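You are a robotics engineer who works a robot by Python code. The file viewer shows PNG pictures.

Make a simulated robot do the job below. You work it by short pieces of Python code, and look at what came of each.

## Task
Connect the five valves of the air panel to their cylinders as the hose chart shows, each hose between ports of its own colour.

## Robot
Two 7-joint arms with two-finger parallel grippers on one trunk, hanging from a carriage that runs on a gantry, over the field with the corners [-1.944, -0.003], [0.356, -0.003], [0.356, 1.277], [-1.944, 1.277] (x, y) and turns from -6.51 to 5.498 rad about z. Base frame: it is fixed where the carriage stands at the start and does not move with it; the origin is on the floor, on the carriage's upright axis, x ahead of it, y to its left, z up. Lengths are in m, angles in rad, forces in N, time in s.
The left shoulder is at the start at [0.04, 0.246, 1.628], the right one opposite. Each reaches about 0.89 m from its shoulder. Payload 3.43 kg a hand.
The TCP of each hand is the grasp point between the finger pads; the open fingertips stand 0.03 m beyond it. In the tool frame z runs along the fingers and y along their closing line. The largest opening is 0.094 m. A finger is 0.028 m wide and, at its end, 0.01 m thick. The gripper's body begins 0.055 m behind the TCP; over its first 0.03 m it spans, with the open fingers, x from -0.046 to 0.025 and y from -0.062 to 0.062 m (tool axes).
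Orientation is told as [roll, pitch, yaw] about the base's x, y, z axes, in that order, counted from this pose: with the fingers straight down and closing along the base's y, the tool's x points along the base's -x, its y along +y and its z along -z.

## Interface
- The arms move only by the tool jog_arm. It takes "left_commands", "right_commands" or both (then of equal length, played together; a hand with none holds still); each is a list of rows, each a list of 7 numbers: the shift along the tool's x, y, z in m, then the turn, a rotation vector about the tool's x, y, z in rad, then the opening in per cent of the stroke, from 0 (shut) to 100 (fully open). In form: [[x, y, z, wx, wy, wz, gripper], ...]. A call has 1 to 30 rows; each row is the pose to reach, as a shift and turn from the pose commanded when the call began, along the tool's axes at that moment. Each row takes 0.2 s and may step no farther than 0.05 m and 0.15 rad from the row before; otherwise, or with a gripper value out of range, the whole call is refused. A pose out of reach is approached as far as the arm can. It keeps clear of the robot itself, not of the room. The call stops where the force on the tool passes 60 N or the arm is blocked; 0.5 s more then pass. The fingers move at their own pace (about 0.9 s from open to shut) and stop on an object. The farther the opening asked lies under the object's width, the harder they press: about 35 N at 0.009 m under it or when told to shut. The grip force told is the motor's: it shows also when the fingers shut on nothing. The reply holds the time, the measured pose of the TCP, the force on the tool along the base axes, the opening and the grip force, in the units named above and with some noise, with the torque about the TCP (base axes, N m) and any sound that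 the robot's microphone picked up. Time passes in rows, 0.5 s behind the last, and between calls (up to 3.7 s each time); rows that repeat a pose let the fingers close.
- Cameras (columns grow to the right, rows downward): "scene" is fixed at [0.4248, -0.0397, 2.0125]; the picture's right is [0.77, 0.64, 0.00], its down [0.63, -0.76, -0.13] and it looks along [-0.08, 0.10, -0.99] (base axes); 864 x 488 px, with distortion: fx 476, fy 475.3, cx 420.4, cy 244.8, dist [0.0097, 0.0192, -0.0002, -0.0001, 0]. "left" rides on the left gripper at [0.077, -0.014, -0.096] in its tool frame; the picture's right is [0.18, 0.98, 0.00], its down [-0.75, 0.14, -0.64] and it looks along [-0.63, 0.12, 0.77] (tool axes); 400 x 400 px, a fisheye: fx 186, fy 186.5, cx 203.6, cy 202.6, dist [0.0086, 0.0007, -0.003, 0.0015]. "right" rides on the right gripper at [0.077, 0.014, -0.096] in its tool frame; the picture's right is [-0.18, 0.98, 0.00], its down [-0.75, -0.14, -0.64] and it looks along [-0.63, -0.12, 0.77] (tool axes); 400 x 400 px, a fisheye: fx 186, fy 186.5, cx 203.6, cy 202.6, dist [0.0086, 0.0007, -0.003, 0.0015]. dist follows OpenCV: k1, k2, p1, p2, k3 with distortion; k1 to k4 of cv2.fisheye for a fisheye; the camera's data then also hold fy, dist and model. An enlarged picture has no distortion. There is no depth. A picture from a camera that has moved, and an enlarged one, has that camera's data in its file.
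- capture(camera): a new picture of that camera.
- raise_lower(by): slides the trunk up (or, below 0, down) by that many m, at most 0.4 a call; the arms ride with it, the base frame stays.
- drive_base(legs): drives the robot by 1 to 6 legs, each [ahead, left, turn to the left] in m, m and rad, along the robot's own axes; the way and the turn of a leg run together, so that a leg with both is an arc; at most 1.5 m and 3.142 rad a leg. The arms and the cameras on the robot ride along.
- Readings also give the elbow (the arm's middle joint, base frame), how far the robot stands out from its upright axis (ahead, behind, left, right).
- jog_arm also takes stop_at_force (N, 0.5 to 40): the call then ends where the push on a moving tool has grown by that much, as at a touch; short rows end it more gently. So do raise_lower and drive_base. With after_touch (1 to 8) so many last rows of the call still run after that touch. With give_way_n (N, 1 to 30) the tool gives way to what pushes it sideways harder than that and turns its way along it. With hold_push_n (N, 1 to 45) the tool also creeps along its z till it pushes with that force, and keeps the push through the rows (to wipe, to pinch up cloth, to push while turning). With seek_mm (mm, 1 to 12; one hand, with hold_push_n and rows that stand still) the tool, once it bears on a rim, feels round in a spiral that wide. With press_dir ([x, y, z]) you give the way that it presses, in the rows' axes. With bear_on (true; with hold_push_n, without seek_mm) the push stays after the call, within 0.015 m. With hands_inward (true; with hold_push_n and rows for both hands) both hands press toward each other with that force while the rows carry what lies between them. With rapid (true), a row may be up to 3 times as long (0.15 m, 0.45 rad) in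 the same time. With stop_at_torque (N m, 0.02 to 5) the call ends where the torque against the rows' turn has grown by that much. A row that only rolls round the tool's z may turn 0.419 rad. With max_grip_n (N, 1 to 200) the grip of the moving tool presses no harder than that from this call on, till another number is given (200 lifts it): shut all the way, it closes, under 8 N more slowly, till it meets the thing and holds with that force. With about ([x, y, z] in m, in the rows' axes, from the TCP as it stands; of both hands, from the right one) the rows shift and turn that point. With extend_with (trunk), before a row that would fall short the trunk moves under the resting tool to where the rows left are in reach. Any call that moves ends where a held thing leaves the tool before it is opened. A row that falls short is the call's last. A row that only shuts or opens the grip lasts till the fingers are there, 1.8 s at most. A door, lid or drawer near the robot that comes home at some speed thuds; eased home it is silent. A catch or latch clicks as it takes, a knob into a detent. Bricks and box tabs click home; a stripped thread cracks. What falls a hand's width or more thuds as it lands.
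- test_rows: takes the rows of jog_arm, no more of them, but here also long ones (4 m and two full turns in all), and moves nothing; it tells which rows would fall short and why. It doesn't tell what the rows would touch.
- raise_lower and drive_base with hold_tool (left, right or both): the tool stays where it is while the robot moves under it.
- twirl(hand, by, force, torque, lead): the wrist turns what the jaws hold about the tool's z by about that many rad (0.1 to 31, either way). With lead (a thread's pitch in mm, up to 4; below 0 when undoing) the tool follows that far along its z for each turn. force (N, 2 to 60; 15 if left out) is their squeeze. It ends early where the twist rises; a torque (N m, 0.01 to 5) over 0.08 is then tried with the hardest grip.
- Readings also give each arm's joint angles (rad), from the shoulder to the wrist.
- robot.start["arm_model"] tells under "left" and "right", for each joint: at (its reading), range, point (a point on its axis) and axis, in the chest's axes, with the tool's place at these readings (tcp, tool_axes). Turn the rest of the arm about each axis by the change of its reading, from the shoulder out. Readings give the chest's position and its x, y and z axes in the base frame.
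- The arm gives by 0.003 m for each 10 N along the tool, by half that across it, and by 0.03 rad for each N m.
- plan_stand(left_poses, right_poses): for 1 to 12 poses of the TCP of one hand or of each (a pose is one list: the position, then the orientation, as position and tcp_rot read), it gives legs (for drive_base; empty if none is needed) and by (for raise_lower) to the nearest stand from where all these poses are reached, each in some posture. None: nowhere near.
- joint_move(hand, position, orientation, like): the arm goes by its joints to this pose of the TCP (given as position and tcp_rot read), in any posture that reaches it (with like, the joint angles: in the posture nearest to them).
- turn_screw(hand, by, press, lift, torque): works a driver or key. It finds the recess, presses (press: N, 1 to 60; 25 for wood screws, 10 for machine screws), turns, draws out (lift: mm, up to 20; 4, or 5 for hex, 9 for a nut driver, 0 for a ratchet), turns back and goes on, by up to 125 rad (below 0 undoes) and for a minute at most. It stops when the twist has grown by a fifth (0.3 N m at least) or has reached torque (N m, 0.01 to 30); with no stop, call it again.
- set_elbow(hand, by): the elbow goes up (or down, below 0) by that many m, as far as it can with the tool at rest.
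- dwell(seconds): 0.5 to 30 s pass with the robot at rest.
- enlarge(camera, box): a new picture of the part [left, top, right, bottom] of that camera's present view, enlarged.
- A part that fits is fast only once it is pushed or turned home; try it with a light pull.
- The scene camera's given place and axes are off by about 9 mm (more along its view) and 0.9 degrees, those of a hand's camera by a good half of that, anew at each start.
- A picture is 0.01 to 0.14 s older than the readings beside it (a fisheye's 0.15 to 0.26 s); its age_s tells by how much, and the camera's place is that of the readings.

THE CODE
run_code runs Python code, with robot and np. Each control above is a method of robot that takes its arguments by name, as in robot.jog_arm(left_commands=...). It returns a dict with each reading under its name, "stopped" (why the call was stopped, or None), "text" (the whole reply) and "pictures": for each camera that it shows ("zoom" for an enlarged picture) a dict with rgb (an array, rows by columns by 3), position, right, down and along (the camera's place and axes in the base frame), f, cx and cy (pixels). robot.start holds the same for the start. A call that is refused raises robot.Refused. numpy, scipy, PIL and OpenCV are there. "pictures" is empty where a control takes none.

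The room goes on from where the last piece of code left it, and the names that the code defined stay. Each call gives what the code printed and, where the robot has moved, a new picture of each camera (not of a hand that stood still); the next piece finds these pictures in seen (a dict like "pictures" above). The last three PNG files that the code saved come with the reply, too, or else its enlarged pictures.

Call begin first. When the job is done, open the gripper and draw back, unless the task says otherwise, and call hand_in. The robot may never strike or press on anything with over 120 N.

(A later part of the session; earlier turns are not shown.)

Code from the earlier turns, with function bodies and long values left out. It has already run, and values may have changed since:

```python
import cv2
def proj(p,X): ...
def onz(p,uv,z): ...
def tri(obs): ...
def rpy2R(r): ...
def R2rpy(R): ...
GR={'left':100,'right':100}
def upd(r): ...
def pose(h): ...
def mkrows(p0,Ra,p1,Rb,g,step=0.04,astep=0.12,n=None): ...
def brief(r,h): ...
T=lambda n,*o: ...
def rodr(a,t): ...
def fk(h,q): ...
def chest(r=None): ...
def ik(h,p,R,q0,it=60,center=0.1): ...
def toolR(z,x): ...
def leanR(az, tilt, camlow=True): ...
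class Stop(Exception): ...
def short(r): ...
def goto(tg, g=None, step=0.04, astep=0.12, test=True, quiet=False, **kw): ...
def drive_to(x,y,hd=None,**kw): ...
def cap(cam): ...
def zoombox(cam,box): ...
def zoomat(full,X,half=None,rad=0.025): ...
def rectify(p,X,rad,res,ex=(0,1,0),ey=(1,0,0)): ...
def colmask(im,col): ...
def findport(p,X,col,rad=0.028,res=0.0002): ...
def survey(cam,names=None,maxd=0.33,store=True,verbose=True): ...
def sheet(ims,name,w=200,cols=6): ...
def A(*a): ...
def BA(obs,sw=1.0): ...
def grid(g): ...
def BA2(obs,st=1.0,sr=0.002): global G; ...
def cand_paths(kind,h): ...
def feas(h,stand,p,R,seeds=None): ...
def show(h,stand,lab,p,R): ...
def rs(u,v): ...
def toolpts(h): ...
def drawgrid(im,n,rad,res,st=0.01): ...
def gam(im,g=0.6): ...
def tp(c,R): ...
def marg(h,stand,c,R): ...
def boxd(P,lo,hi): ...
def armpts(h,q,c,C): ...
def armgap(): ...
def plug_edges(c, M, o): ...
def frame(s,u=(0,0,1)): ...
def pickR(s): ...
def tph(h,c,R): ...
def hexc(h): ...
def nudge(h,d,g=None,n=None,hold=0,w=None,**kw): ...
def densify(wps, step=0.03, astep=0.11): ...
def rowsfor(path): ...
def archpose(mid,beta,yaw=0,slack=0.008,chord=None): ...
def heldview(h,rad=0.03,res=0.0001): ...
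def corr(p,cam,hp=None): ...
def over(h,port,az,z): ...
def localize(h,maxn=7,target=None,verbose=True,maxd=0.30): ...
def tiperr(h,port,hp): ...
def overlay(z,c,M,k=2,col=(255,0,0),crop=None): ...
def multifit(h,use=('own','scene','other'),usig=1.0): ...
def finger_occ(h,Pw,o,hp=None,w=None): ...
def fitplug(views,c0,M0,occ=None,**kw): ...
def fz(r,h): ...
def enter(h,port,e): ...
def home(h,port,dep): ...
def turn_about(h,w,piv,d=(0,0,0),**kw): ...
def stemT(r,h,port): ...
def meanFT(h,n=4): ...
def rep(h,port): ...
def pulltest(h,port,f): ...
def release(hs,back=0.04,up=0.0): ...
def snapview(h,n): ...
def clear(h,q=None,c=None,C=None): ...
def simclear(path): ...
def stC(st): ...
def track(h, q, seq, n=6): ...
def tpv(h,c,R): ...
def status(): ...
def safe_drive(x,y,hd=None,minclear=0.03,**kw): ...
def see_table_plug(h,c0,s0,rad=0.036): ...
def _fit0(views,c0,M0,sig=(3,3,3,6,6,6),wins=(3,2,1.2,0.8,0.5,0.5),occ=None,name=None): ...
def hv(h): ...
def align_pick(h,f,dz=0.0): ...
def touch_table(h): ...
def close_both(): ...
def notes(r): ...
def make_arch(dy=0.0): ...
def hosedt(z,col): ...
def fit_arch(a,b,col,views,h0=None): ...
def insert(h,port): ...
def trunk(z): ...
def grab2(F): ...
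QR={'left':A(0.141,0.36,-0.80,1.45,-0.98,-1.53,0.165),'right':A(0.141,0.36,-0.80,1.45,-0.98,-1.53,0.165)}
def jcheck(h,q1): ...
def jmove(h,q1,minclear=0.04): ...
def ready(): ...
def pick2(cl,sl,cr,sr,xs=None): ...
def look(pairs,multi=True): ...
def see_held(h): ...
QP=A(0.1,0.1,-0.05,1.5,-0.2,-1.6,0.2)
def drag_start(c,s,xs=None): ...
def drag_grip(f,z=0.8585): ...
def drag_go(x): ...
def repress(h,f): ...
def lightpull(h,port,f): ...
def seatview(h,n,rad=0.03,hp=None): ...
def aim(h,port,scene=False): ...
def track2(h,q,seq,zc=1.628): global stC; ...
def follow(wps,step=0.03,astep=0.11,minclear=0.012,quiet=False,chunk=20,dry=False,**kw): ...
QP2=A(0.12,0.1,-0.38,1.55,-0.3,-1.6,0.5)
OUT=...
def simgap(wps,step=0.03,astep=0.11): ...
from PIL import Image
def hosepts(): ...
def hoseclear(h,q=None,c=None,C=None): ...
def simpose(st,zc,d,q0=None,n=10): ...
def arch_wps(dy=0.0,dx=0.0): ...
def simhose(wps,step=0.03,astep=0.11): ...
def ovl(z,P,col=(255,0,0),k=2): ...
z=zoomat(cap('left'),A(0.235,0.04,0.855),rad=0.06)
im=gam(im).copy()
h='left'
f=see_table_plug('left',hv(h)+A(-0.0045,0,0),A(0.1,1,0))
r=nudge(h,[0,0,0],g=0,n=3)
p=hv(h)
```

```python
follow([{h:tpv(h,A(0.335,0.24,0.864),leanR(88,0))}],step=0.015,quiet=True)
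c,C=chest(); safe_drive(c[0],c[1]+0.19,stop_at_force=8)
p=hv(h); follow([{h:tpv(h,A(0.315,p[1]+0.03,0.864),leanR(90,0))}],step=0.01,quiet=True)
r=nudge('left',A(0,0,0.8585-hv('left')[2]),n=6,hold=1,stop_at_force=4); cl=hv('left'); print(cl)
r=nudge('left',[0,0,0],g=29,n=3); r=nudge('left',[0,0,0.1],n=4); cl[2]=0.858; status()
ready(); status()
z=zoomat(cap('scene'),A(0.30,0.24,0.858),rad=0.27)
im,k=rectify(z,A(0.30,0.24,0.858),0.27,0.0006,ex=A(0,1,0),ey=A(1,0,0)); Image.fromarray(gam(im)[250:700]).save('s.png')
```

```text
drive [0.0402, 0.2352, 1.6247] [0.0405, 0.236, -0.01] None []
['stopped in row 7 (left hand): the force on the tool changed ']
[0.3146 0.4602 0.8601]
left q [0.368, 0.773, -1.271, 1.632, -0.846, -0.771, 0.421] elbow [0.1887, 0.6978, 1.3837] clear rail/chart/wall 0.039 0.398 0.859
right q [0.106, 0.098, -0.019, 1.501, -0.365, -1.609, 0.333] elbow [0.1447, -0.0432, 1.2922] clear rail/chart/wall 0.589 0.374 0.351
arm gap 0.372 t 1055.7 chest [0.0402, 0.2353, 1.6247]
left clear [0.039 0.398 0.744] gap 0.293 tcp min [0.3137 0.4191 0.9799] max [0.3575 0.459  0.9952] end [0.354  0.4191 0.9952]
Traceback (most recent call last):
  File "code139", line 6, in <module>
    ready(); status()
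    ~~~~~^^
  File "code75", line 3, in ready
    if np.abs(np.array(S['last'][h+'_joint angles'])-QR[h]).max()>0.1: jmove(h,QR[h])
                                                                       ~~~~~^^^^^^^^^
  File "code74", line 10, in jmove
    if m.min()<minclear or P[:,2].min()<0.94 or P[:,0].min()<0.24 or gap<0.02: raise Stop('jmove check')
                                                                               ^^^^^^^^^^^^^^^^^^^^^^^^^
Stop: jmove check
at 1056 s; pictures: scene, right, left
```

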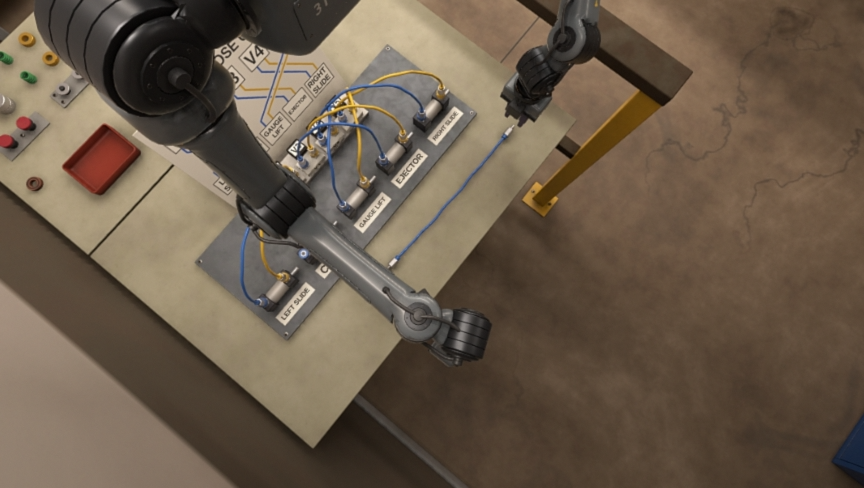

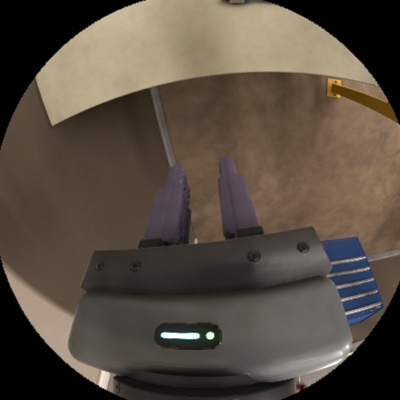

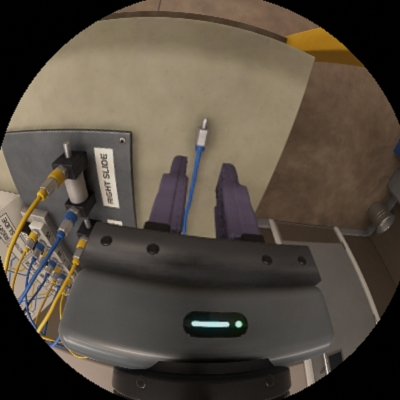

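```python
jmove('left',QR['left'],minclear=0.03); ready(); status()
z=zoomat(cap('scene'),A(0.30,0.24,0.858),rad=0.27)
im,k=rectify(z,A(0.30,0.24,0.858),0.27,0.0006,ex=A(0,1,0),ey=A(1,0,0)); Image.fromarray(gam(im)[250:700]).save('s.png')
```

```text
left clear [0.039 0.398 0.744] gap 0.293 tcp min [0.3137 0.4191 0.9799] max [0.3575 0.459  0.9952] end [0.354  0.4191 0.9952]
[] None [0.143, 0.354, -0.798, 1.445, -0.984, -1.534, 0.168]
right clear [0.439 0.374 0.285] gap 0.112 tcp min [ 0.3508 -0.0403  0.995 ] max [0.5014 0.0492 1.0822] end [0.3508 0.0456 0.995 ]
[] None [0.134, 0.367, -0.798, 1.457, -0.958, -1.529, 0.141]
left q [0.141, 0.354, -0.796, 1.447, -0.986, -1.536, 0.168] elbow [0.1538, 0.5807, 1.3058] clear rail/chart/wall 0.123 0.42 0.744
right q [0.134, 0.367, -0.798, 1.457, -0.958, -1.529, 0.141] elbow [0.1413, -0.111, 1.3058] clear rail/chart/wall 0.44 0.38 0.284
arm gap 0.115 t 1059.3 chest [0.0399, 0.2371, 1.625]
at 1059 s; pictures: scene, right, left, s.png
```

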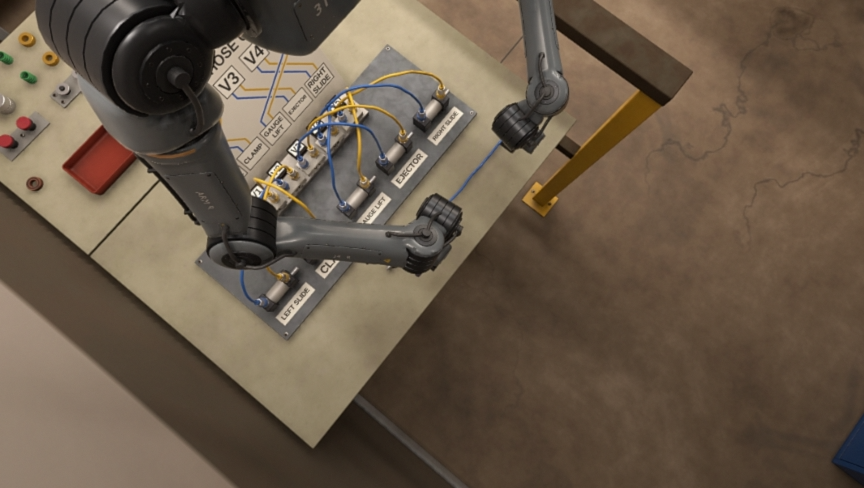

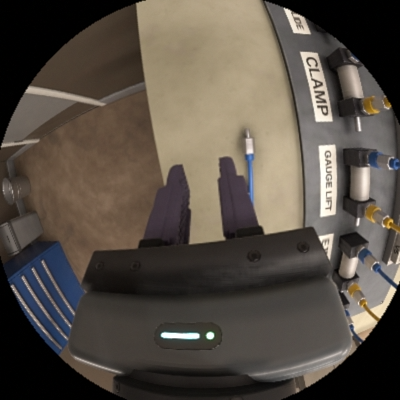

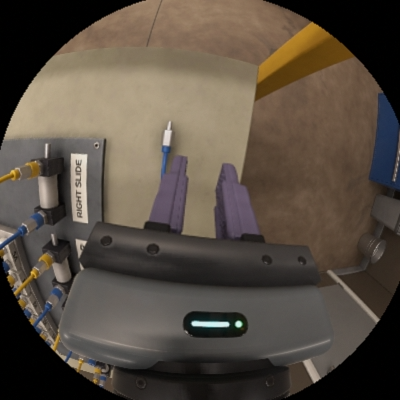

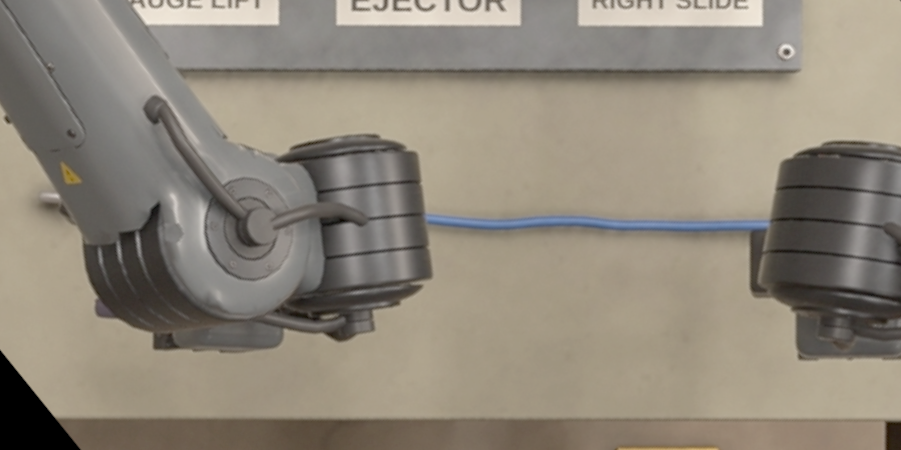

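```python
fr=see_table_plug('right',A(0.3015,0.018,0.858),A(-0.07,-1,0),rad=0.045); print(fr[0],fr[1][:,0],fr[2])
cr=fr[0].copy() if fr[2]>0.5 else A(0.3015,0.018,0.858); cr[2]=0.858; sr=fr[1][:,0]*A(1,1,0) if fr[2]>0.5 else A(-0.07,-1,0)
F=pick2(cl,A(0,1,0),cr,sr); status()
```

```text
[0.2996 0.0166 0.8579] [-0.0706 -0.9975  0.0005] 0.7242142812501016
drive [0.0191, 0.2376, 1.6239] [0.0204, 0.2388, -0.008] None []
rows 2 clear {'left': array([0.144, 0.344, 0.706]), 'right': array([0.385, 0.332, 0.361])}
left p [0.3132, 0.4377, 0.9038] rot [0.006, 0.781, -1.568] F [0.4, -0.2, -0.2] T [-0.02, 0.04, 0.01] w 0.0272 gf 0.1 STOP: None
right p [0.3016, 0.0362, 0.9031] rot [0.004, 0.787, 1.493] F [0.2, -0.4, -0.8] T [0.01, 0.02, -0.01] w 0.0271 gf 0.0 STOP: None
least wall gap seen 0.37
left [0.314  0.4595 0.8579] [0.0076 1.     0.0003] 0.74
right [0.2999 0.0158 0.858 ] [-0.0732 -0.9973  0.0019] 0.74
left q [0.344, 0.148, -1.218, 0.841, -0.703, -1.536, 0.188] elbow [0.1872, 0.5061, 1.2944] clear rail/chart/wall 0.147 0.343 0.705
right q [0.323, 0.129, -1.168, 0.82, -0.686, -1.557, 0.19] elbow [0.1753, -0.0251, 1.2929] clear rail/chart/wall 0.385 0.332 0.37
arm gap 0.025 t 1064.8 chest [0.0199, 0.238, 1.6117]
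at 1065 s; pictures: scene, right, left, s.png
```

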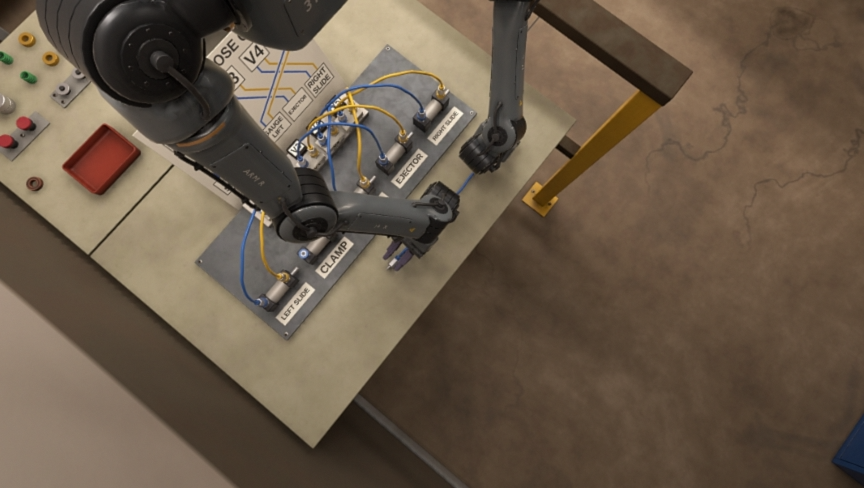

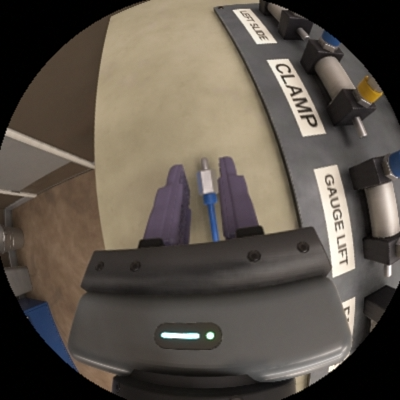

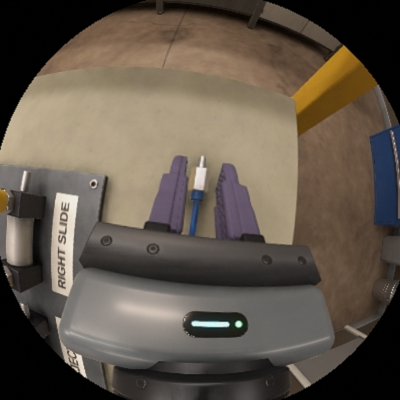

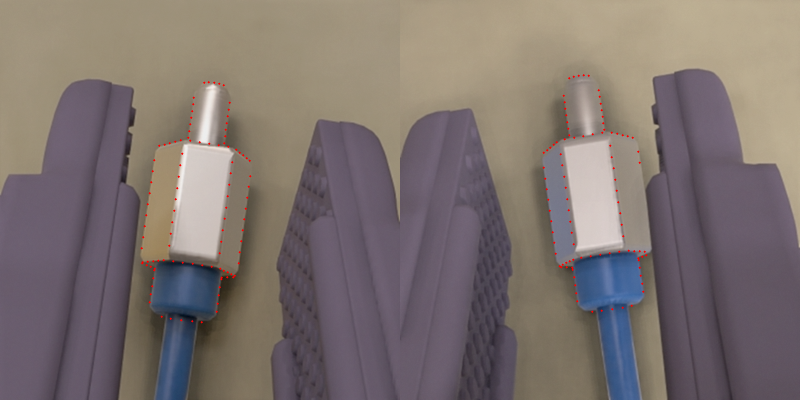

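```python
grab2(F)
w=arch_wps(-0.005,0.0); print(simhose(w), min(simgap(w)))
follow(w,step=0.02,astep=0.08,chunk=30); trunk(1.628); status(); print(hexc('left'),hexc('right'))
```

```text
left [  0.1  -0.2 -15.7] 0.8
['stopped in row 8 (left hand): the force on the tool changed ']
left touch z 0.8573 F [0.8, -0.6, -0.1] True
right [ -0.6   0.9 -12.8] 0.62
['stopped in row 11 (right hand): the force on the tool change']
right touch z 0.8578 F [-0.1, 0.6, -0.3] True
[(0.0168, 35.2), (0.0167, 35.2)] []
left q [0.379, 0.079, -1.304, 0.67, -0.607, -1.419, 0.14] elbow [0.1934, 0.4792, 1.2965] clear rail/chart/wall 0.149 0.339 0.706
right q [0.358, 0.061, -1.25, 0.656, -0.595, -1.447, 0.148] elbow [0.1841, 0.0001, 1.2928] clear rail/chart/wall 0.384 0.326 0.386
arm gap 0.024 t 1076.3 chest [0.0198, 0.238, 1.6117]
left held: d(s,u,y) [ 0.3  0.7 -0.2] tilt [-0.   0.6] roll -3.7 q 0.74 w 0.0168
right held: d(s,u,y) [ 0.7  0.7 -0.1] tilt [-0.  -0.3] roll 4.7 q 0.76 w 0.0167
{'left': (0.121, 31, [0.132, 0.408, 1.001]), 'right': (0.109, 11, [0.099, -0.03, 1.111])} 0.023
rows 26 clear {'left': array([0.058, 0.341, 0.705]), 'right': array([0.384, 0.31 , 0.167])}
left p [0.3079, 0.3809, 1.0371] rot [-0.004, -0.786, -1.564] F [0.6, -0.3, 0.0] T [0.01, 0.0, 0.04] w 0.0168 gf 34.7 STOP: None
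right p [0.306, 0.0862, 1.0362] rot [0.003, -0.786, 1.567] F [-0.5, -0.9, -0.4] T [-0.02, -0.01, -0.05] w 0.0167 gf 35.1 STOP: None
least wall gap seen 0.203
left q [-0.12, 0.604, -0.407, 1.625, -1.08, -0.202, -0.04] elbow [0.0585, 0.6664, 1.3379] clear rail/chart/wall 0.071 0.414 0.838
right q [-0.11, 0.602, -0.4, 1.607, -1.107, -0.197, -0.063] elbow [0.0504, -0.1877, 1.3422] clear rail/chart/wall 0.525 0.33 0.206
arm gap 0.298 t 1083.0 chest [0.0197, 0.239, 1.6267]
[0.3085 0.3569 1.0352] [0.3068 0.1108 1.0326]
at 1083 s; pictures: scene, right, left, s.png
```

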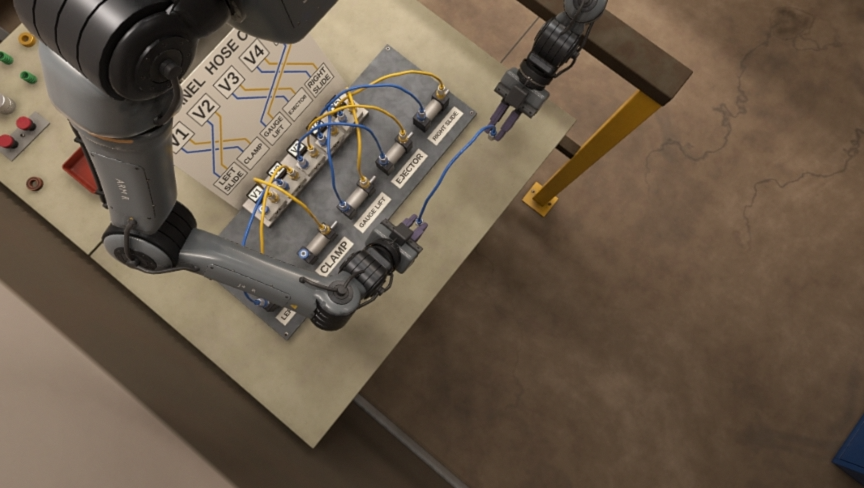

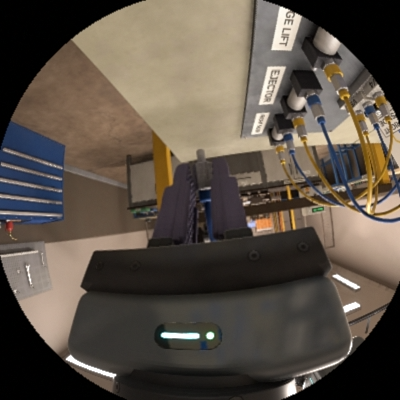

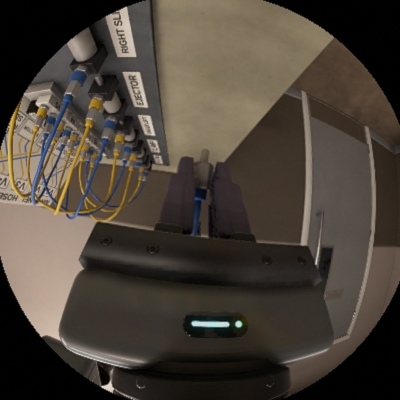

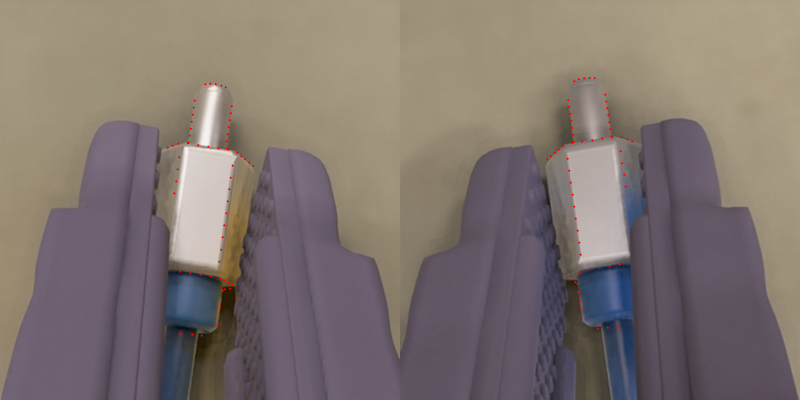

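```python
w=[{'left':over('left',(0.30,0.25),82,1.11),'right':over('right',(0.285,0.005),-93,1.135)}]
print(simhose(w)); follow(w); status()
r=upd(robot.set_elbow(hand='right',by=-0.04)); status()
safe_drive(-0.05,0.205,0.0); status(); print(hexc('left'),hexc('right'),[hoseclear(h) for h in GR])
w=[{'left':over('left',(0.24,0.15),78,1.11),'right':over('right',(0.19,-0.09),-95,1.135)},
   {'left':over('left',(0.235,0.09),65,1.11),'right':over('right',(0.10,-0.10),-102,1.135)},
   {'left':over('left',(0.22,0.0),55,1.12),'right':over('right',(-0.018,-0.095),-106,1.13)},
   {'left':over('left',(0.215,-0.015),55,1.07),'right':over('right',(-0.02,-0.09),-106,1.03)},
   {'left':over('left',(0.21,-0.02),55,1.05),'right':over('right',(-0.014,-0.082),-106,0.975)}]
print(simhose(w),min(simgap(w))); follow(w+[{'left':w[-1]['left'],'right':over('right','V1b',-106,0.928)}],dry=True)
```

```text
{'left': (0.145, 31, [0.125, 0.396, 1.039]), 'right': (0.133, 31, [0.117, -0.028, 1.083])}
rows 5 clear {'left': array([0.093, 0.418, 0.73 ]), 'right': array([0.546, 0.345, 0.083])}
left p [0.3025, 0.2747, 1.1293] rot [0.001, -0.782, -1.711] F [-0.2, -0.1, -0.3] T [0.02, -0.01, 0.03] w 0.0168 gf 35.0 STOP: None
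right p [0.283, -0.0195, 1.1571] rot [-0.007, -0.786, 1.523] F [0.2, 0.3, -1.1] T [0.0, 0.01, 0.03] w 0.0167 gf 35.1 STOP: None
least wall gap seen 0.122
left q [0.021, 0.485, -0.545, 1.831, -1.227, -0.403, 0.211] elbow [0.0989, 0.6265, 1.3197] clear rail/chart/wall 0.159 0.447 0.73
right q [-0.382, 0.909, -0.065, 1.943, -1.173, 0.023, 0.145] elbow [0.0071, -0.2771, 1.4189] clear rail/chart/wall 0.639 0.363 0.122
arm gap 0.296 t 1084.5 chest [0.0197, 0.2392, 1.6267]
left q [0.019, 0.485, -0.545, 1.826, -1.222, -0.403, 0.206] elbow [0.0967, 0.6293, 1.3221] clear rail/chart/wall 0.159 0.447 0.73
right q [-0.368, 0.705, 0.106, 1.901, -1.41, -0.094, 0.073] elbow [-0.0096, -0.2299, 1.3789] clear rail/chart/wall 0.64 0.314 0.166
arm gap 0.298 t 1085.7 chest [0.0197, 0.2388, 1.6276]
drive [-0.0491, 0.2048, 1.6266] [-0.0481, 0.208, -0.01] None []
left q [0.017, 0.485, -0.545, 1.827, -1.222, -0.403, 0.206] elbow [0.0276, 0.5943, 1.3201] clear rail/chart/wall 0.16 0.383 0.696
right q [-0.368, 0.705, 0.105, 1.901, -1.408, -0.094, 0.073] elbow [-0.0776, -0.2633, 1.3783] clear rail/chart/wall 0.674 0.279 0.132
arm gap 0.298 t 1088.1 chest [-0.0494, 0.2047, 1.6266]
[0.2297 0.2171 1.109 ] [ 0.217  -0.0286  1.136 ] [(0.114, 31, [0.109, 0.303, 1.071]), (0.105, 32, [0.113, -0.146, 1.065])]
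{'left': (0.092, 31, [0.121, 0.057, 1.058]), 'right': (0.045, 31, [0.05, -0.111, 1.089])} 0.255
rows 19 clear {'left': array([0.169, 0.368, 0.446]), 'right': array([0.693, 0.062, 0.047])}
every row is in reach
at 1088 s; pictures: scene, right, left
```

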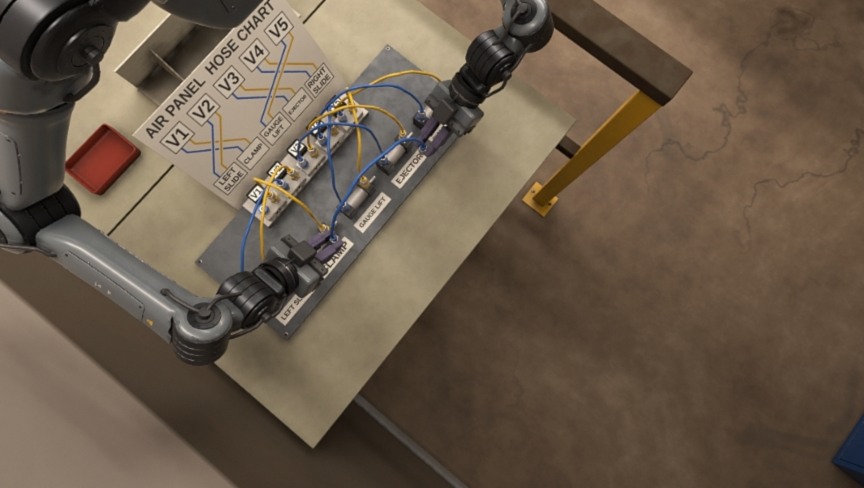

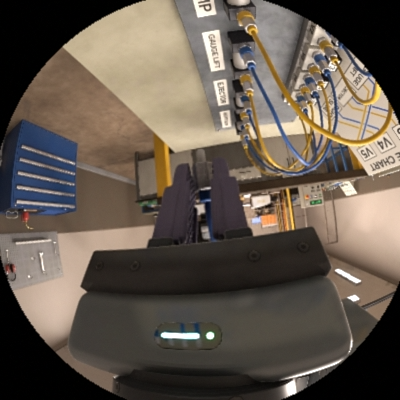

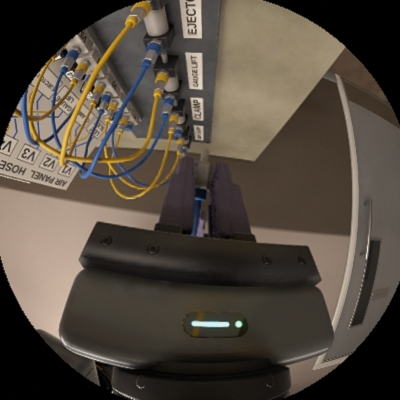

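```python
follow(w[:3],step=0.02,chunk=4,minclear=0.03); status(); print(hexc('left'),hexc('right'))
```

```text
rows 15 clear {'left': array([0.17 , 0.395, 0.466]), 'right': array([0.688, 0.176, 0.041])}
left p [0.2325, 0.0194, 1.1393] rot [-0.001, -0.781, -2.178] F [0.3, 0.7, -0.6] T [0.0, 0.02, -0.01] w 0.0168 gf 34.8 STOP: None
right p [-0.025, -0.1169, 1.1502] rot [0.004, -0.78, 1.286] F [-0.6, 0.2, -0.1] T [0.0, -0.01, 0.0] w 0.0167 gf 34.8 STOP: None
least wall gap seen 0.081
left q [0.559, -0.028, -1.068, 1.203, -1.257, -0.332, 0.136] elbow [0.1876, 0.4107, 1.3502] clear rail/chart/wall 0.258 0.418 0.467
right q [-1.164, 0.344, 0.656, 2.012, -1.368, 0.044, -0.408] elbow [-0.2898, -0.1698, 1.4825] clear rail/chart/wall 0.733 0.173 0.104
arm gap 0.278 t 1093.1 chest [-0.0481, 0.2054, 1.6284]
[ 0.2195 -0.0004  1.1194] [-0.0179 -0.0943  1.1302]
at 1093 s; pictures: scene, right, left
```

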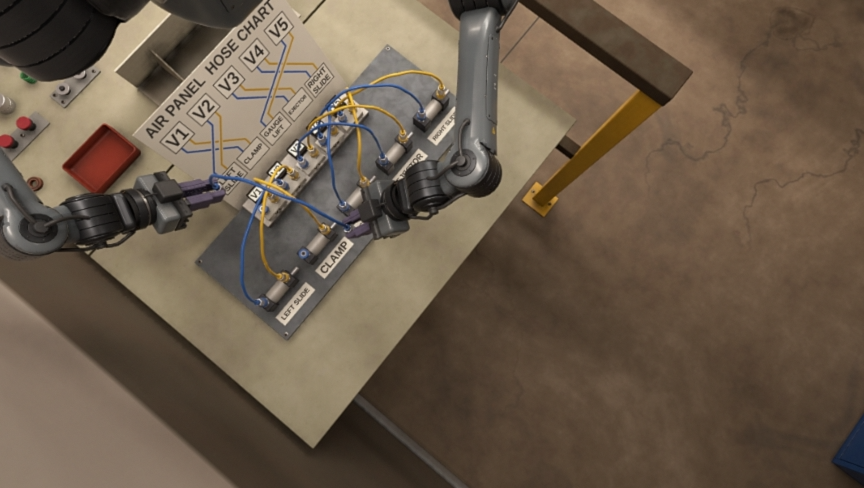

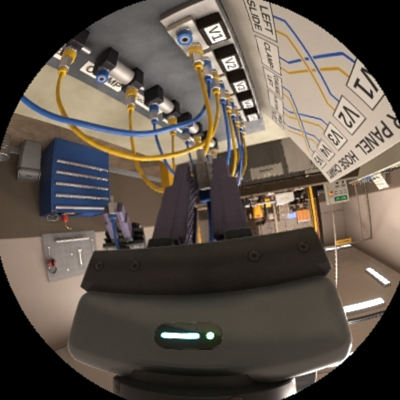

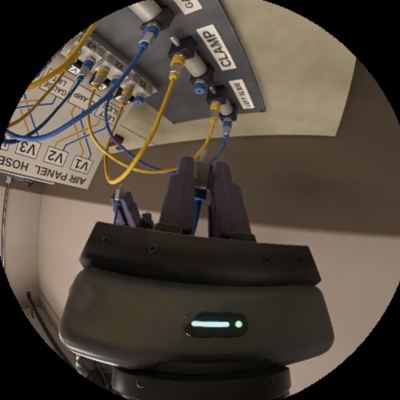

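```python
follow(w[3:],step=0.012,chunk=30,stop_at_force=6); status(); print(hexc('right'),hexc('left'))
upd(robot.dwell(seconds=0.5))
look([('right','V1b')],multi=True)
```

```text
rows 14 clear {'left': array([0.264, 0.368, 0.446]), 'right': array([0.714, 0.086, 0.104])}
left p [0.2221, 0.0002, 1.0686] rot [0.006, -0.788, -2.189] F [-0.2, -0.6, 0.4] T [0.0, 0.01, 0.0] w 0.0168 gf 35.5 STOP: None
right p [-0.0215, -0.1053, 0.9946] rot [0.0, -0.788, 1.291] F [0.3, -1.0, 0.9] T [-0.01, 0.01, -0.01] w 0.0167 gf 34.6 STOP: None
least wall gap seen 0.112
left q [0.552, -0.134, -1.15, 0.89, -1.098, -0.243, -0.087] elbow [0.1769, 0.3745, 1.3524] clear rail/chart/wall 0.285 0.368 0.445
right q [-0.852, 0.41, 0.302, 1.443, -1.159, 0.031, -0.709] elbow [-0.2237, -0.1831, 1.404] clear rail/chart/wall 0.715 0.086 0.112
arm gap 0.256 t 1099.7 chest [-0.0497, 0.2038, 1.6281]
[-0.0143 -0.0826  0.9748] [ 0.2089 -0.0197  1.0488]
right loc ['V1b', 'CLb'] corr mm/mrad [-0.9 -0.1 -0.3 -0.1  0.2 -0.2] sd [0.19 0.58 0.33] res [0.01 0.  ]
right held: d(s,u,y) [0.7 0.7 0.1] tilt [-0.  -0.3] roll -1.2 q 0.8 w 0.0167
right V1b tip-port mm [-2.85 -3.39 26.23] along lean/lat 3.98 1.8 axis [ 0.005  0.001 -1.   ]
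right ('own', 'scene') d(s,u,y) [0.87 0.03 0.01] tilt [ 0.4 -0.2] tip u 0.21 q 0.52
at 1100 s; pictures: scene, right, left, s.png
```

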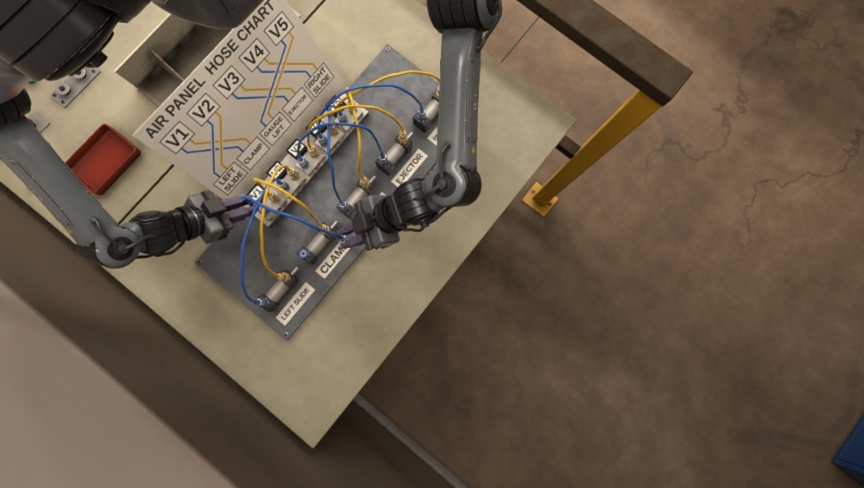

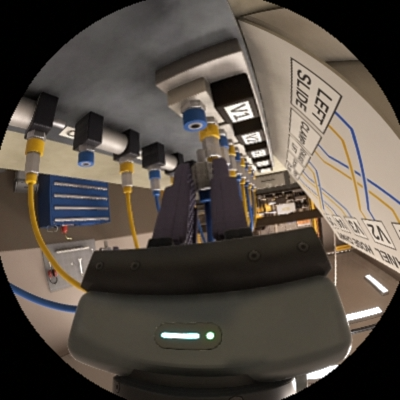

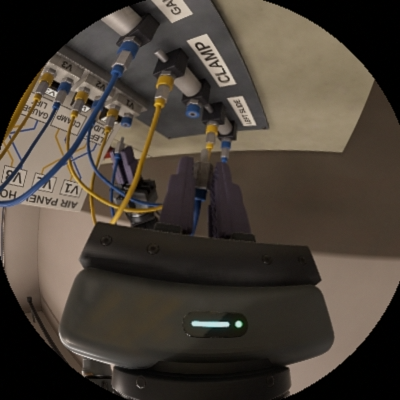

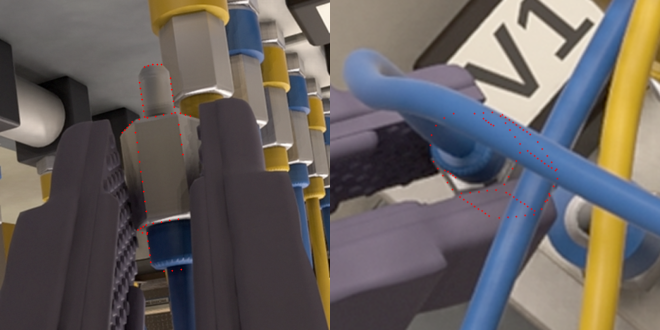

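```python
r=nudge('right',A(0.0028,0.0033,-0.010),n=4,hold=2); upd(robot.dwell(seconds=0.5))
out=insert('right','V1b'); Image.fromarray(out).save('s.png'); status()
```

```text
right loc ['V1b', 'CLb'] corr mm/mrad [ 0.1 -0.5  0.  -0.3 -0.5 -0.6] sd [0.21 0.57 0.3 ] res [0. 0.]
right V1b tip-port mm [ 0.42 -0.52 15.59] along lean/lat 0.34 -0.56 axis [ 0.006  0.001 -1.   ]
right loc ['V1b', 'CLb'] corr mm/mrad [-1.  -0.1 -1.4 -0.1  0.1  0.3] sd [0.22 0.57 0.28] res [0.01 0.  ]
right V1b tip-port mm [-0.12 -0.44  9.2 ] along lean/lat 0.44 -0.01 axis [ 0.005  0.001 -1.   ]
['stopped in row 10 (right hand): the force on the tool change']
right V1b entry depth mm 6.4 F [0.6, -0.7, -5.2] False
['heard: snap']
right push F [-0.78 -0.31 13.17] hex z 0.9355 [0.02 0.03 0.01]
right push F [-1.88 -0.99 17.69] hex z 0.9354
right light pull F [ 0.58 -0.96 -4.63] OK
right repress [-0.93 -2.64 11.17] rest [-1.33 -1.94  4.47]
left q [0.552, -0.133, -1.15, 0.89, -1.098, -0.244, -0.086] elbow [0.1793, 0.3741, 1.3511] clear rail/chart/wall 0.285 0.368 0.445
right q [-0.737, 0.422, 0.209, 1.251, -1.119, 0.066, -0.791] elbow [-0.1945, -0.1852, 1.3814] clear rail/chart/wall 0.712 0.066 0.115
arm gap 0.262 t 1115.9 chest [-0.0497, 0.2035, 1.6281]
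at 1116 s; pictures: scene, right, s.png
```

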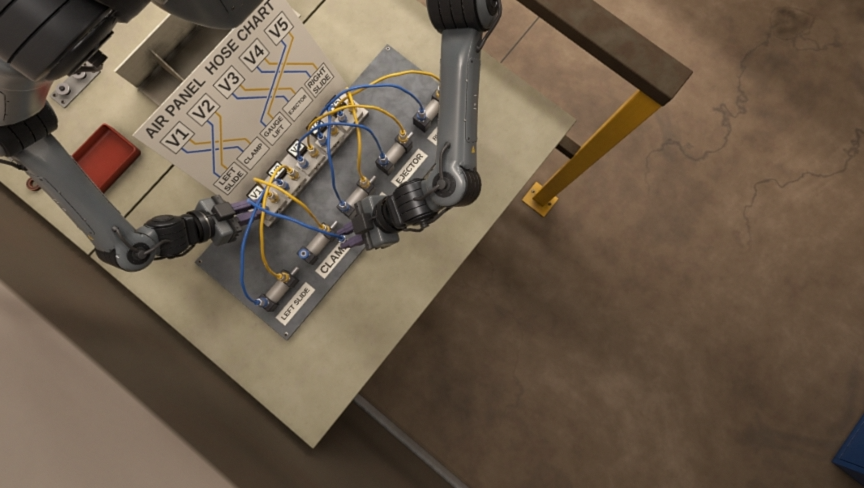

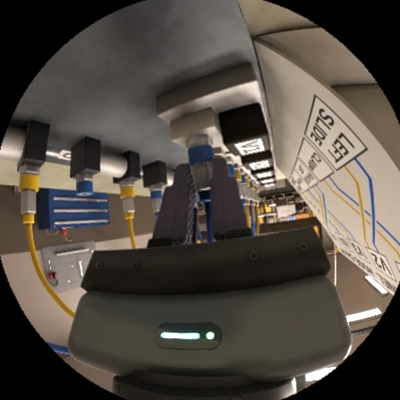

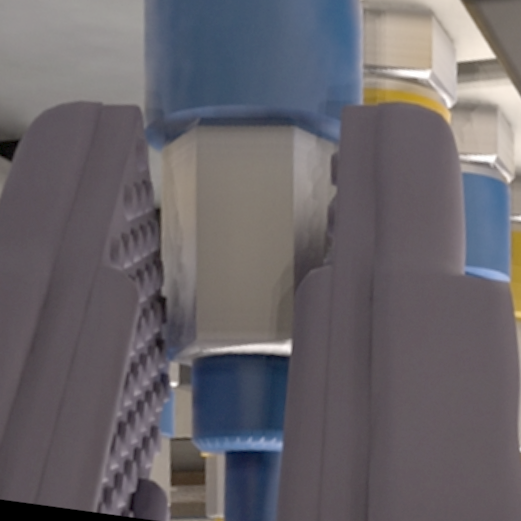

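```python
r=upd(robot.dwell(seconds=0.5)); f=fz(r,'right'); print(f); repress('right',f)
release(['right'],back=0.035); status(); print(hexc('right'))
im=seatview('right','V1b'); Image.fromarray(im).save('s.png')
w=[{'right':over('right',(-0.027,-0.11),-106,1.03)},{'right':over('right',(-0.02,-0.112),-104,1.12)},{'right':over('right',(0.0,-0.112),-102,1.135)},
   {'right':over('right',(0.12,-0.115),-97,1.135)},{'right':over('right',(0.24,-0.125),-92,1.09)}]+OUT[-1:]
print(simhose(w),min(simgap(w))); follow(w,dry=True)
```

```text
[-1.2  -1.54  4.22]
right repress [-0.24 -0.74 17.12] rest [ 0.3  -1.86  1.85]
[0.0268] []
left q [0.552, -0.133, -1.15, 0.89, -1.098, -0.244, -0.086] elbow [0.1748, 0.3781, 1.3489] clear rail/chart/wall 0.285 0.368 0.445
right q [-0.806, 0.457, 0.265, 1.33, -1.148, 0.084, -0.747] elbow [-0.2122, -0.2013, 1.3988] clear rail/chart/wall 0.734 0.078 0.095
arm gap 0.273 t 1121.5 chest [-0.0496, 0.2038, 1.6281]
[-0.0194 -0.1005  0.9585]
{'right': (0.062, 31, [0.056, -0.121, 1.09])} 0.103
rows 26 clear {'right': array([0.696, 0.089, 0.05 ])}
every row is in reach
at 1121 s; pictures: scene, right, s.png
```

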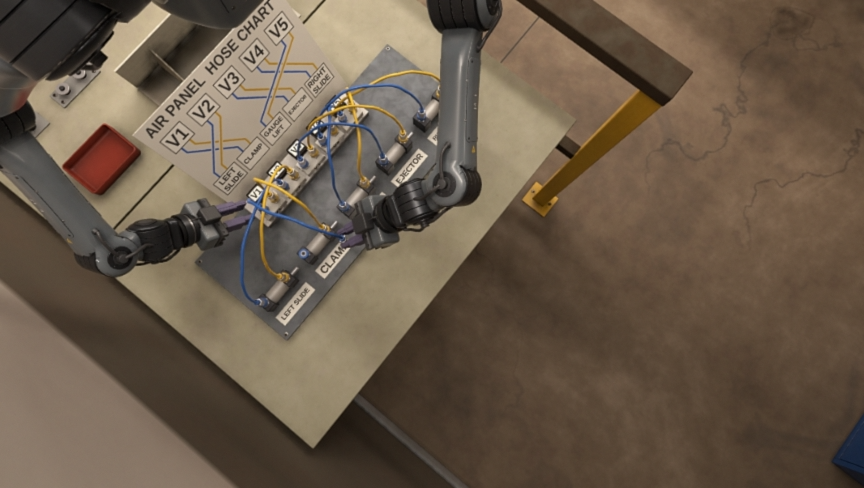

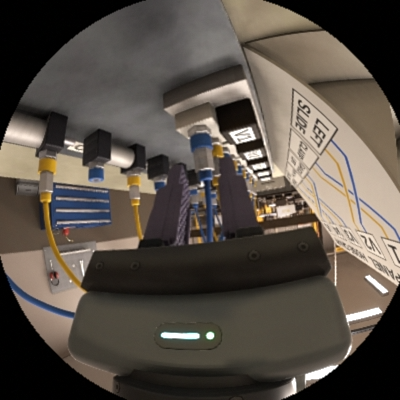

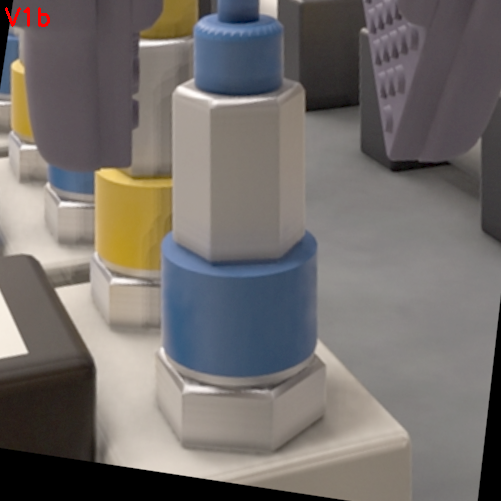

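```python
follow(w,step=0.02,chunk=5,minclear=0.03); status()
m=jcheck('right',QP); m=jcheck('right',QP2)
cur={'left':pose('left')}
for st,qr in [((0.07,-0.02,0),QP),((0.07,0.0,-0.15),QP2),((0.06,0.0,-0.3),QP2)]:
    print(st, 'right clear',clear('right',qr,*stC(st)),hoseclear('right',qr,*stC(st)))
    q=simpose(st,1.628,cur)
    q=simpose(st,1.61,{'left':over('left','CLb',10,0.935)},q0=q)
    c,C=stC(st); c=A(c[0],c[1],1.61); a,ra=armpts('left',q['left'],c,C); b,rb=armpts('right',qr,c,C); print('   gap',(np.linalg.norm(a[:,None]-b[None],axis=2)-ra[:,None]-rb[None]).min().round(3))
```

```text
rows 33 clear {'right': array([0.696, 0.086, 0.047])}
right p [0.364, -0.1264, 1.0793] rot [-0.004, -0.171, 1.044] F [0.1, -0.3, 0.2] T [0.05, -0.01, 0.0] w 0.0268 gf 0.0 STOP: None
least wall gap seen 0.077
left q [0.552, -0.133, -1.15, 0.894, -1.098, -0.244, -0.084] elbow [0.1768, 0.3765, 1.3498] clear rail/chart/wall 0.282 0.368 0.446
right q [0.218, 0.735, -0.428, 1.499, -1.257, -0.661, 0.562] elbow [0.0708, -0.2594, 1.3783] clear rail/chart/wall 0.695 0.377 0.136
arm gap 0.103 t 1130.9 chest [-0.0495, 0.2056, 1.6259]
right clear [0.619 0.301 0.136] gap 0.054 tcp min [ 0.3642 -0.1263  1.0786] max [ 0.4607 -0.0706  1.0916] end [ 0.4123 -0.0706  1.0807]
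right clear [0.491 0.305 0.136] gap -0.045 tcp min [ 0.3642 -0.1263  1.0693] max [0.4297 0.0582 1.0908] end [0.4002 0.0582 1.0908]
(0.07, -0.02, 0) right clear (0.84, 0.42, 0.097) (0.191, 7, [0.104, -0.2, 1.072])
   left err 0.0 margin 0.6 q [ 0.47  0.63 -1.46  1.76 -0.87 -0.14  0.1 ] clear [0.28  0.369 0.246] hose 0.093 (0.093, 31, [0.121, 0.057, 1.058])
   left err 0.0001 margin 0.26 q [ 0.57 -0.14 -1.84  0.85 -1.15  0.05 -0.43] clear [0.273 0.265 0.314] hose 0.038 (0.04, 31, [0.131, -0.026, 1.014])
   gap 0.147
(0.07, 0.0, -0.15) right clear (0.755, 0.387, 0.113) (0.177, 7, [0.098, -0.191, 1.076])
   left err 0.0 margin 0.69 q [ 0.35  0.69 -1.38  1.82 -0.78 -0.2   0.12] clear [0.272 0.369 0.224] hose 0.093 (0.093, 31, [0.121, 0.057, 1.058])
   left err 0.0 margin 0.33 q [ 0.55 -0.07 -1.75  0.91 -1.09  0.02 -0.36] clear [0.264 0.265 0.314] hose 0.038 (0.04, 31, [0.131, -0.026, 1.014])
   gap 0.064
(0.06, 0.0, -0.3) right clear (0.815, 0.349, 0.106) (0.177, 7, [0.098, -0.191, 1.076])
   left err 0.0 margin 0.64 q [ 0.24  0.79 -1.3   1.87 -0.68 -0.2   0.12] clear [0.281 0.369 0.189] hose 0.093 (0.093, 31, [0.121, 0.057, 1.058])
   left err 0.0 margin 0.41 q [ 0.53  0.07 -1.65  1.03 -1.06 -0.02 -0.31] clear [0.27  0.265 0.314] hose 0.038 (0.04, 31, [0.131, -0.026, 1.014])
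   gap 0.098
at 1131 s; pictures: scene, right
```

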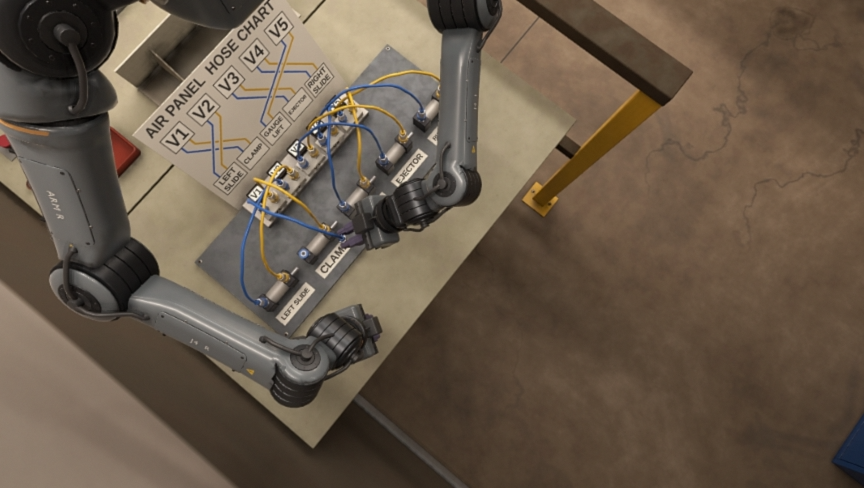

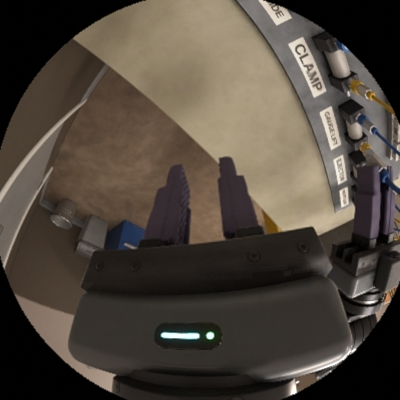

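```python
drive_to(0.02,0.17,hold_tool='left'); upd(robot.dwell(seconds=0.5)); status()
jmove('right',QP); status()
drive_to(0.07,-0.02,hold_tool='left'); upd(robot.dwell(seconds=1.0)); trunk(1.605); status(); print(hexc('left'))
w=[{'left':over('left',(0.18,-0.07),28,1.01)},{'left':over('left',(0.14,-0.097),12,0.99)},{'left':over('left','CLb',12,0.968)}]
print(simhose(w),min(simgap(w))); follow(w+[{'left':over('left','CLb',12,0.926)}],dry=True)
```

```text
drive [0.0202, 0.1695, 1.6263] [0.0217, 0.171, -0.012] None []
left q [0.382, 0.052, -1.168, 1.26, -1.079, -0.365, 0.005] elbow [0.2012, 0.404, 1.3172] clear rail/chart/wall 0.239 0.366 0.447
right q [0.216, 0.735, -0.428, 1.499, -1.253, -0.66, 0.559] elbow [0.1412, -0.2964, 1.3771] clear rail/chart/wall 0.73 0.441 0.1
arm gap 0.172 t 1133.6 chest [0.0201, 0.1695, 1.6263]
right clear [0.655 0.357 0.1  ] gap 0.108 tcp min [ 0.4342 -0.1614  1.0784] max [ 0.5306 -0.1059  1.0917] end [ 0.4824 -0.1059  1.0811]
[] None [0.105, 0.098, -0.017, 1.494, -0.356, -1.6, 0.325]
left q [0.382, 0.052, -1.168, 1.262, -1.079, -0.365, 0.007] elbow [0.2012, 0.404, 1.3172] clear rail/chart/wall 0.238 0.367 0.447
right q [0.105, 0.098, -0.017, 1.494, -0.356, -1.6, 0.325] elbow [0.1242, -0.1105, 1.2931] clear rail/chart/wall 0.655 0.359 0.285
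arm gap 0.112 t 1135.6 chest [0.0201, 0.1694, 1.6259]
drive [0.0694, -0.0006, 1.6261] [0.0674, 0.0009, -0.006] None []
left q [0.204, 0.529, -1.094, 1.716, -1.094, -0.302, -0.019] elbow [0.1909, 0.3915, 1.3104] clear rail/chart/wall 0.242 0.356 0.446
right q [0.105, 0.099, -0.019, 1.492, -0.351, -1.599, 0.321] elbow [0.177, -0.2774, 1.2742] clear rail/chart/wall 0.822 0.403 0.114
arm gap 0.255 t 1142.0 chest [0.0703, -0.001, 1.6062]
[ 0.2103 -0.0195  1.0283]
{'left': (0.04, 31, [0.129, -0.027, 1.041])} 0.126
rows 11 clear {'left': array([0.254, 0.26 , 0.317])}
every row is in reach
at 1142 s; pictures: scene, right, left
```

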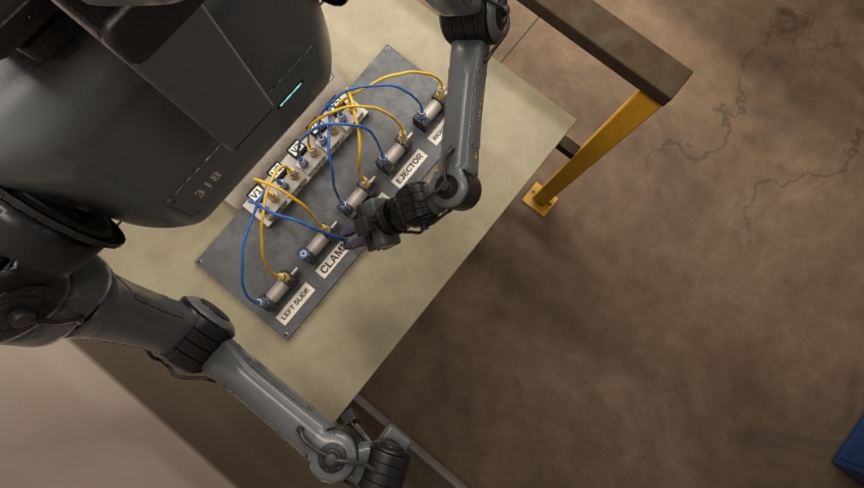

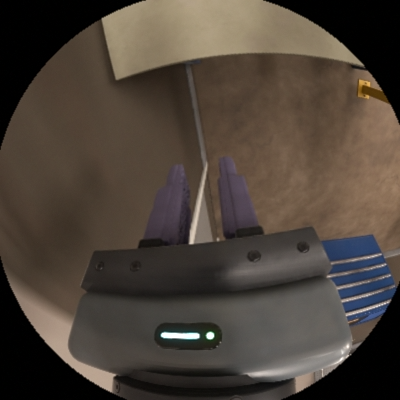

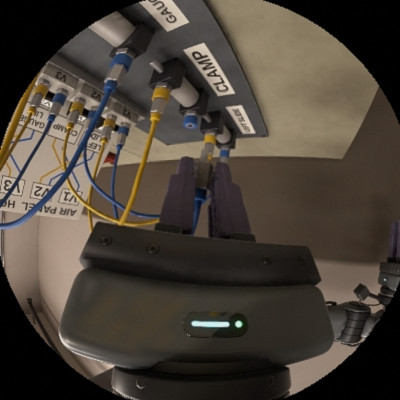

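```python
follow(w,step=0.015); upd(robot.dwell(seconds=0.7)); status()
look([('left','CLb')],multi=True)
```

```text
rows 11 clear {'left': array([0.254, 0.283, 0.317])}
left p [0.1551, -0.0949, 0.9882] rot [0.004, -0.788, -2.934] F [-0.8, 0.5, 0.0] T [0.02, 0.03, -0.01] w 0.0168 gf 35.2 STOP: None
least wall gap seen 0.114
left q [0.541, -0.079, -1.656, 1.018, -1.243, -0.106, -0.349] elbow [0.2804, 0.1865, 1.3166] clear rail/chart/wall 0.416 0.283 0.316
right q [0.105, 0.098, -0.019, 1.494, -0.351, -1.599, 0.321] elbow [0.1736, -0.2794, 1.2729] clear rail/chart/wall 0.822 0.403 0.114
arm gap 0.136 t 1145.2 chest [0.0703, -0.001, 1.6057]
left loc ['CLb'] corr mm/mrad [ 0.2  0.7 -0.9  0.4 -0.1  0. ] sd [1.05 0.38 0.58] res [0.01]
left held: d(s,u,y) [ 0.2  0.7 -0.3] tilt [-0.1  0.6] roll 0.3 q 0.9 w 0.0168
left CLb tip-port mm [ 0.03  0.69 20.2 ] along lean/lat 0.13 -0.62 axis [-0.001 -0.014 -1.   ]
left ('own', 'scene') d(s,u,y) [-0.02  0.96 -0.16] tilt [-0.9  0.3] tip u 0.57 q 0.61
at 1145 s; pictures: scene, left, s.png
```

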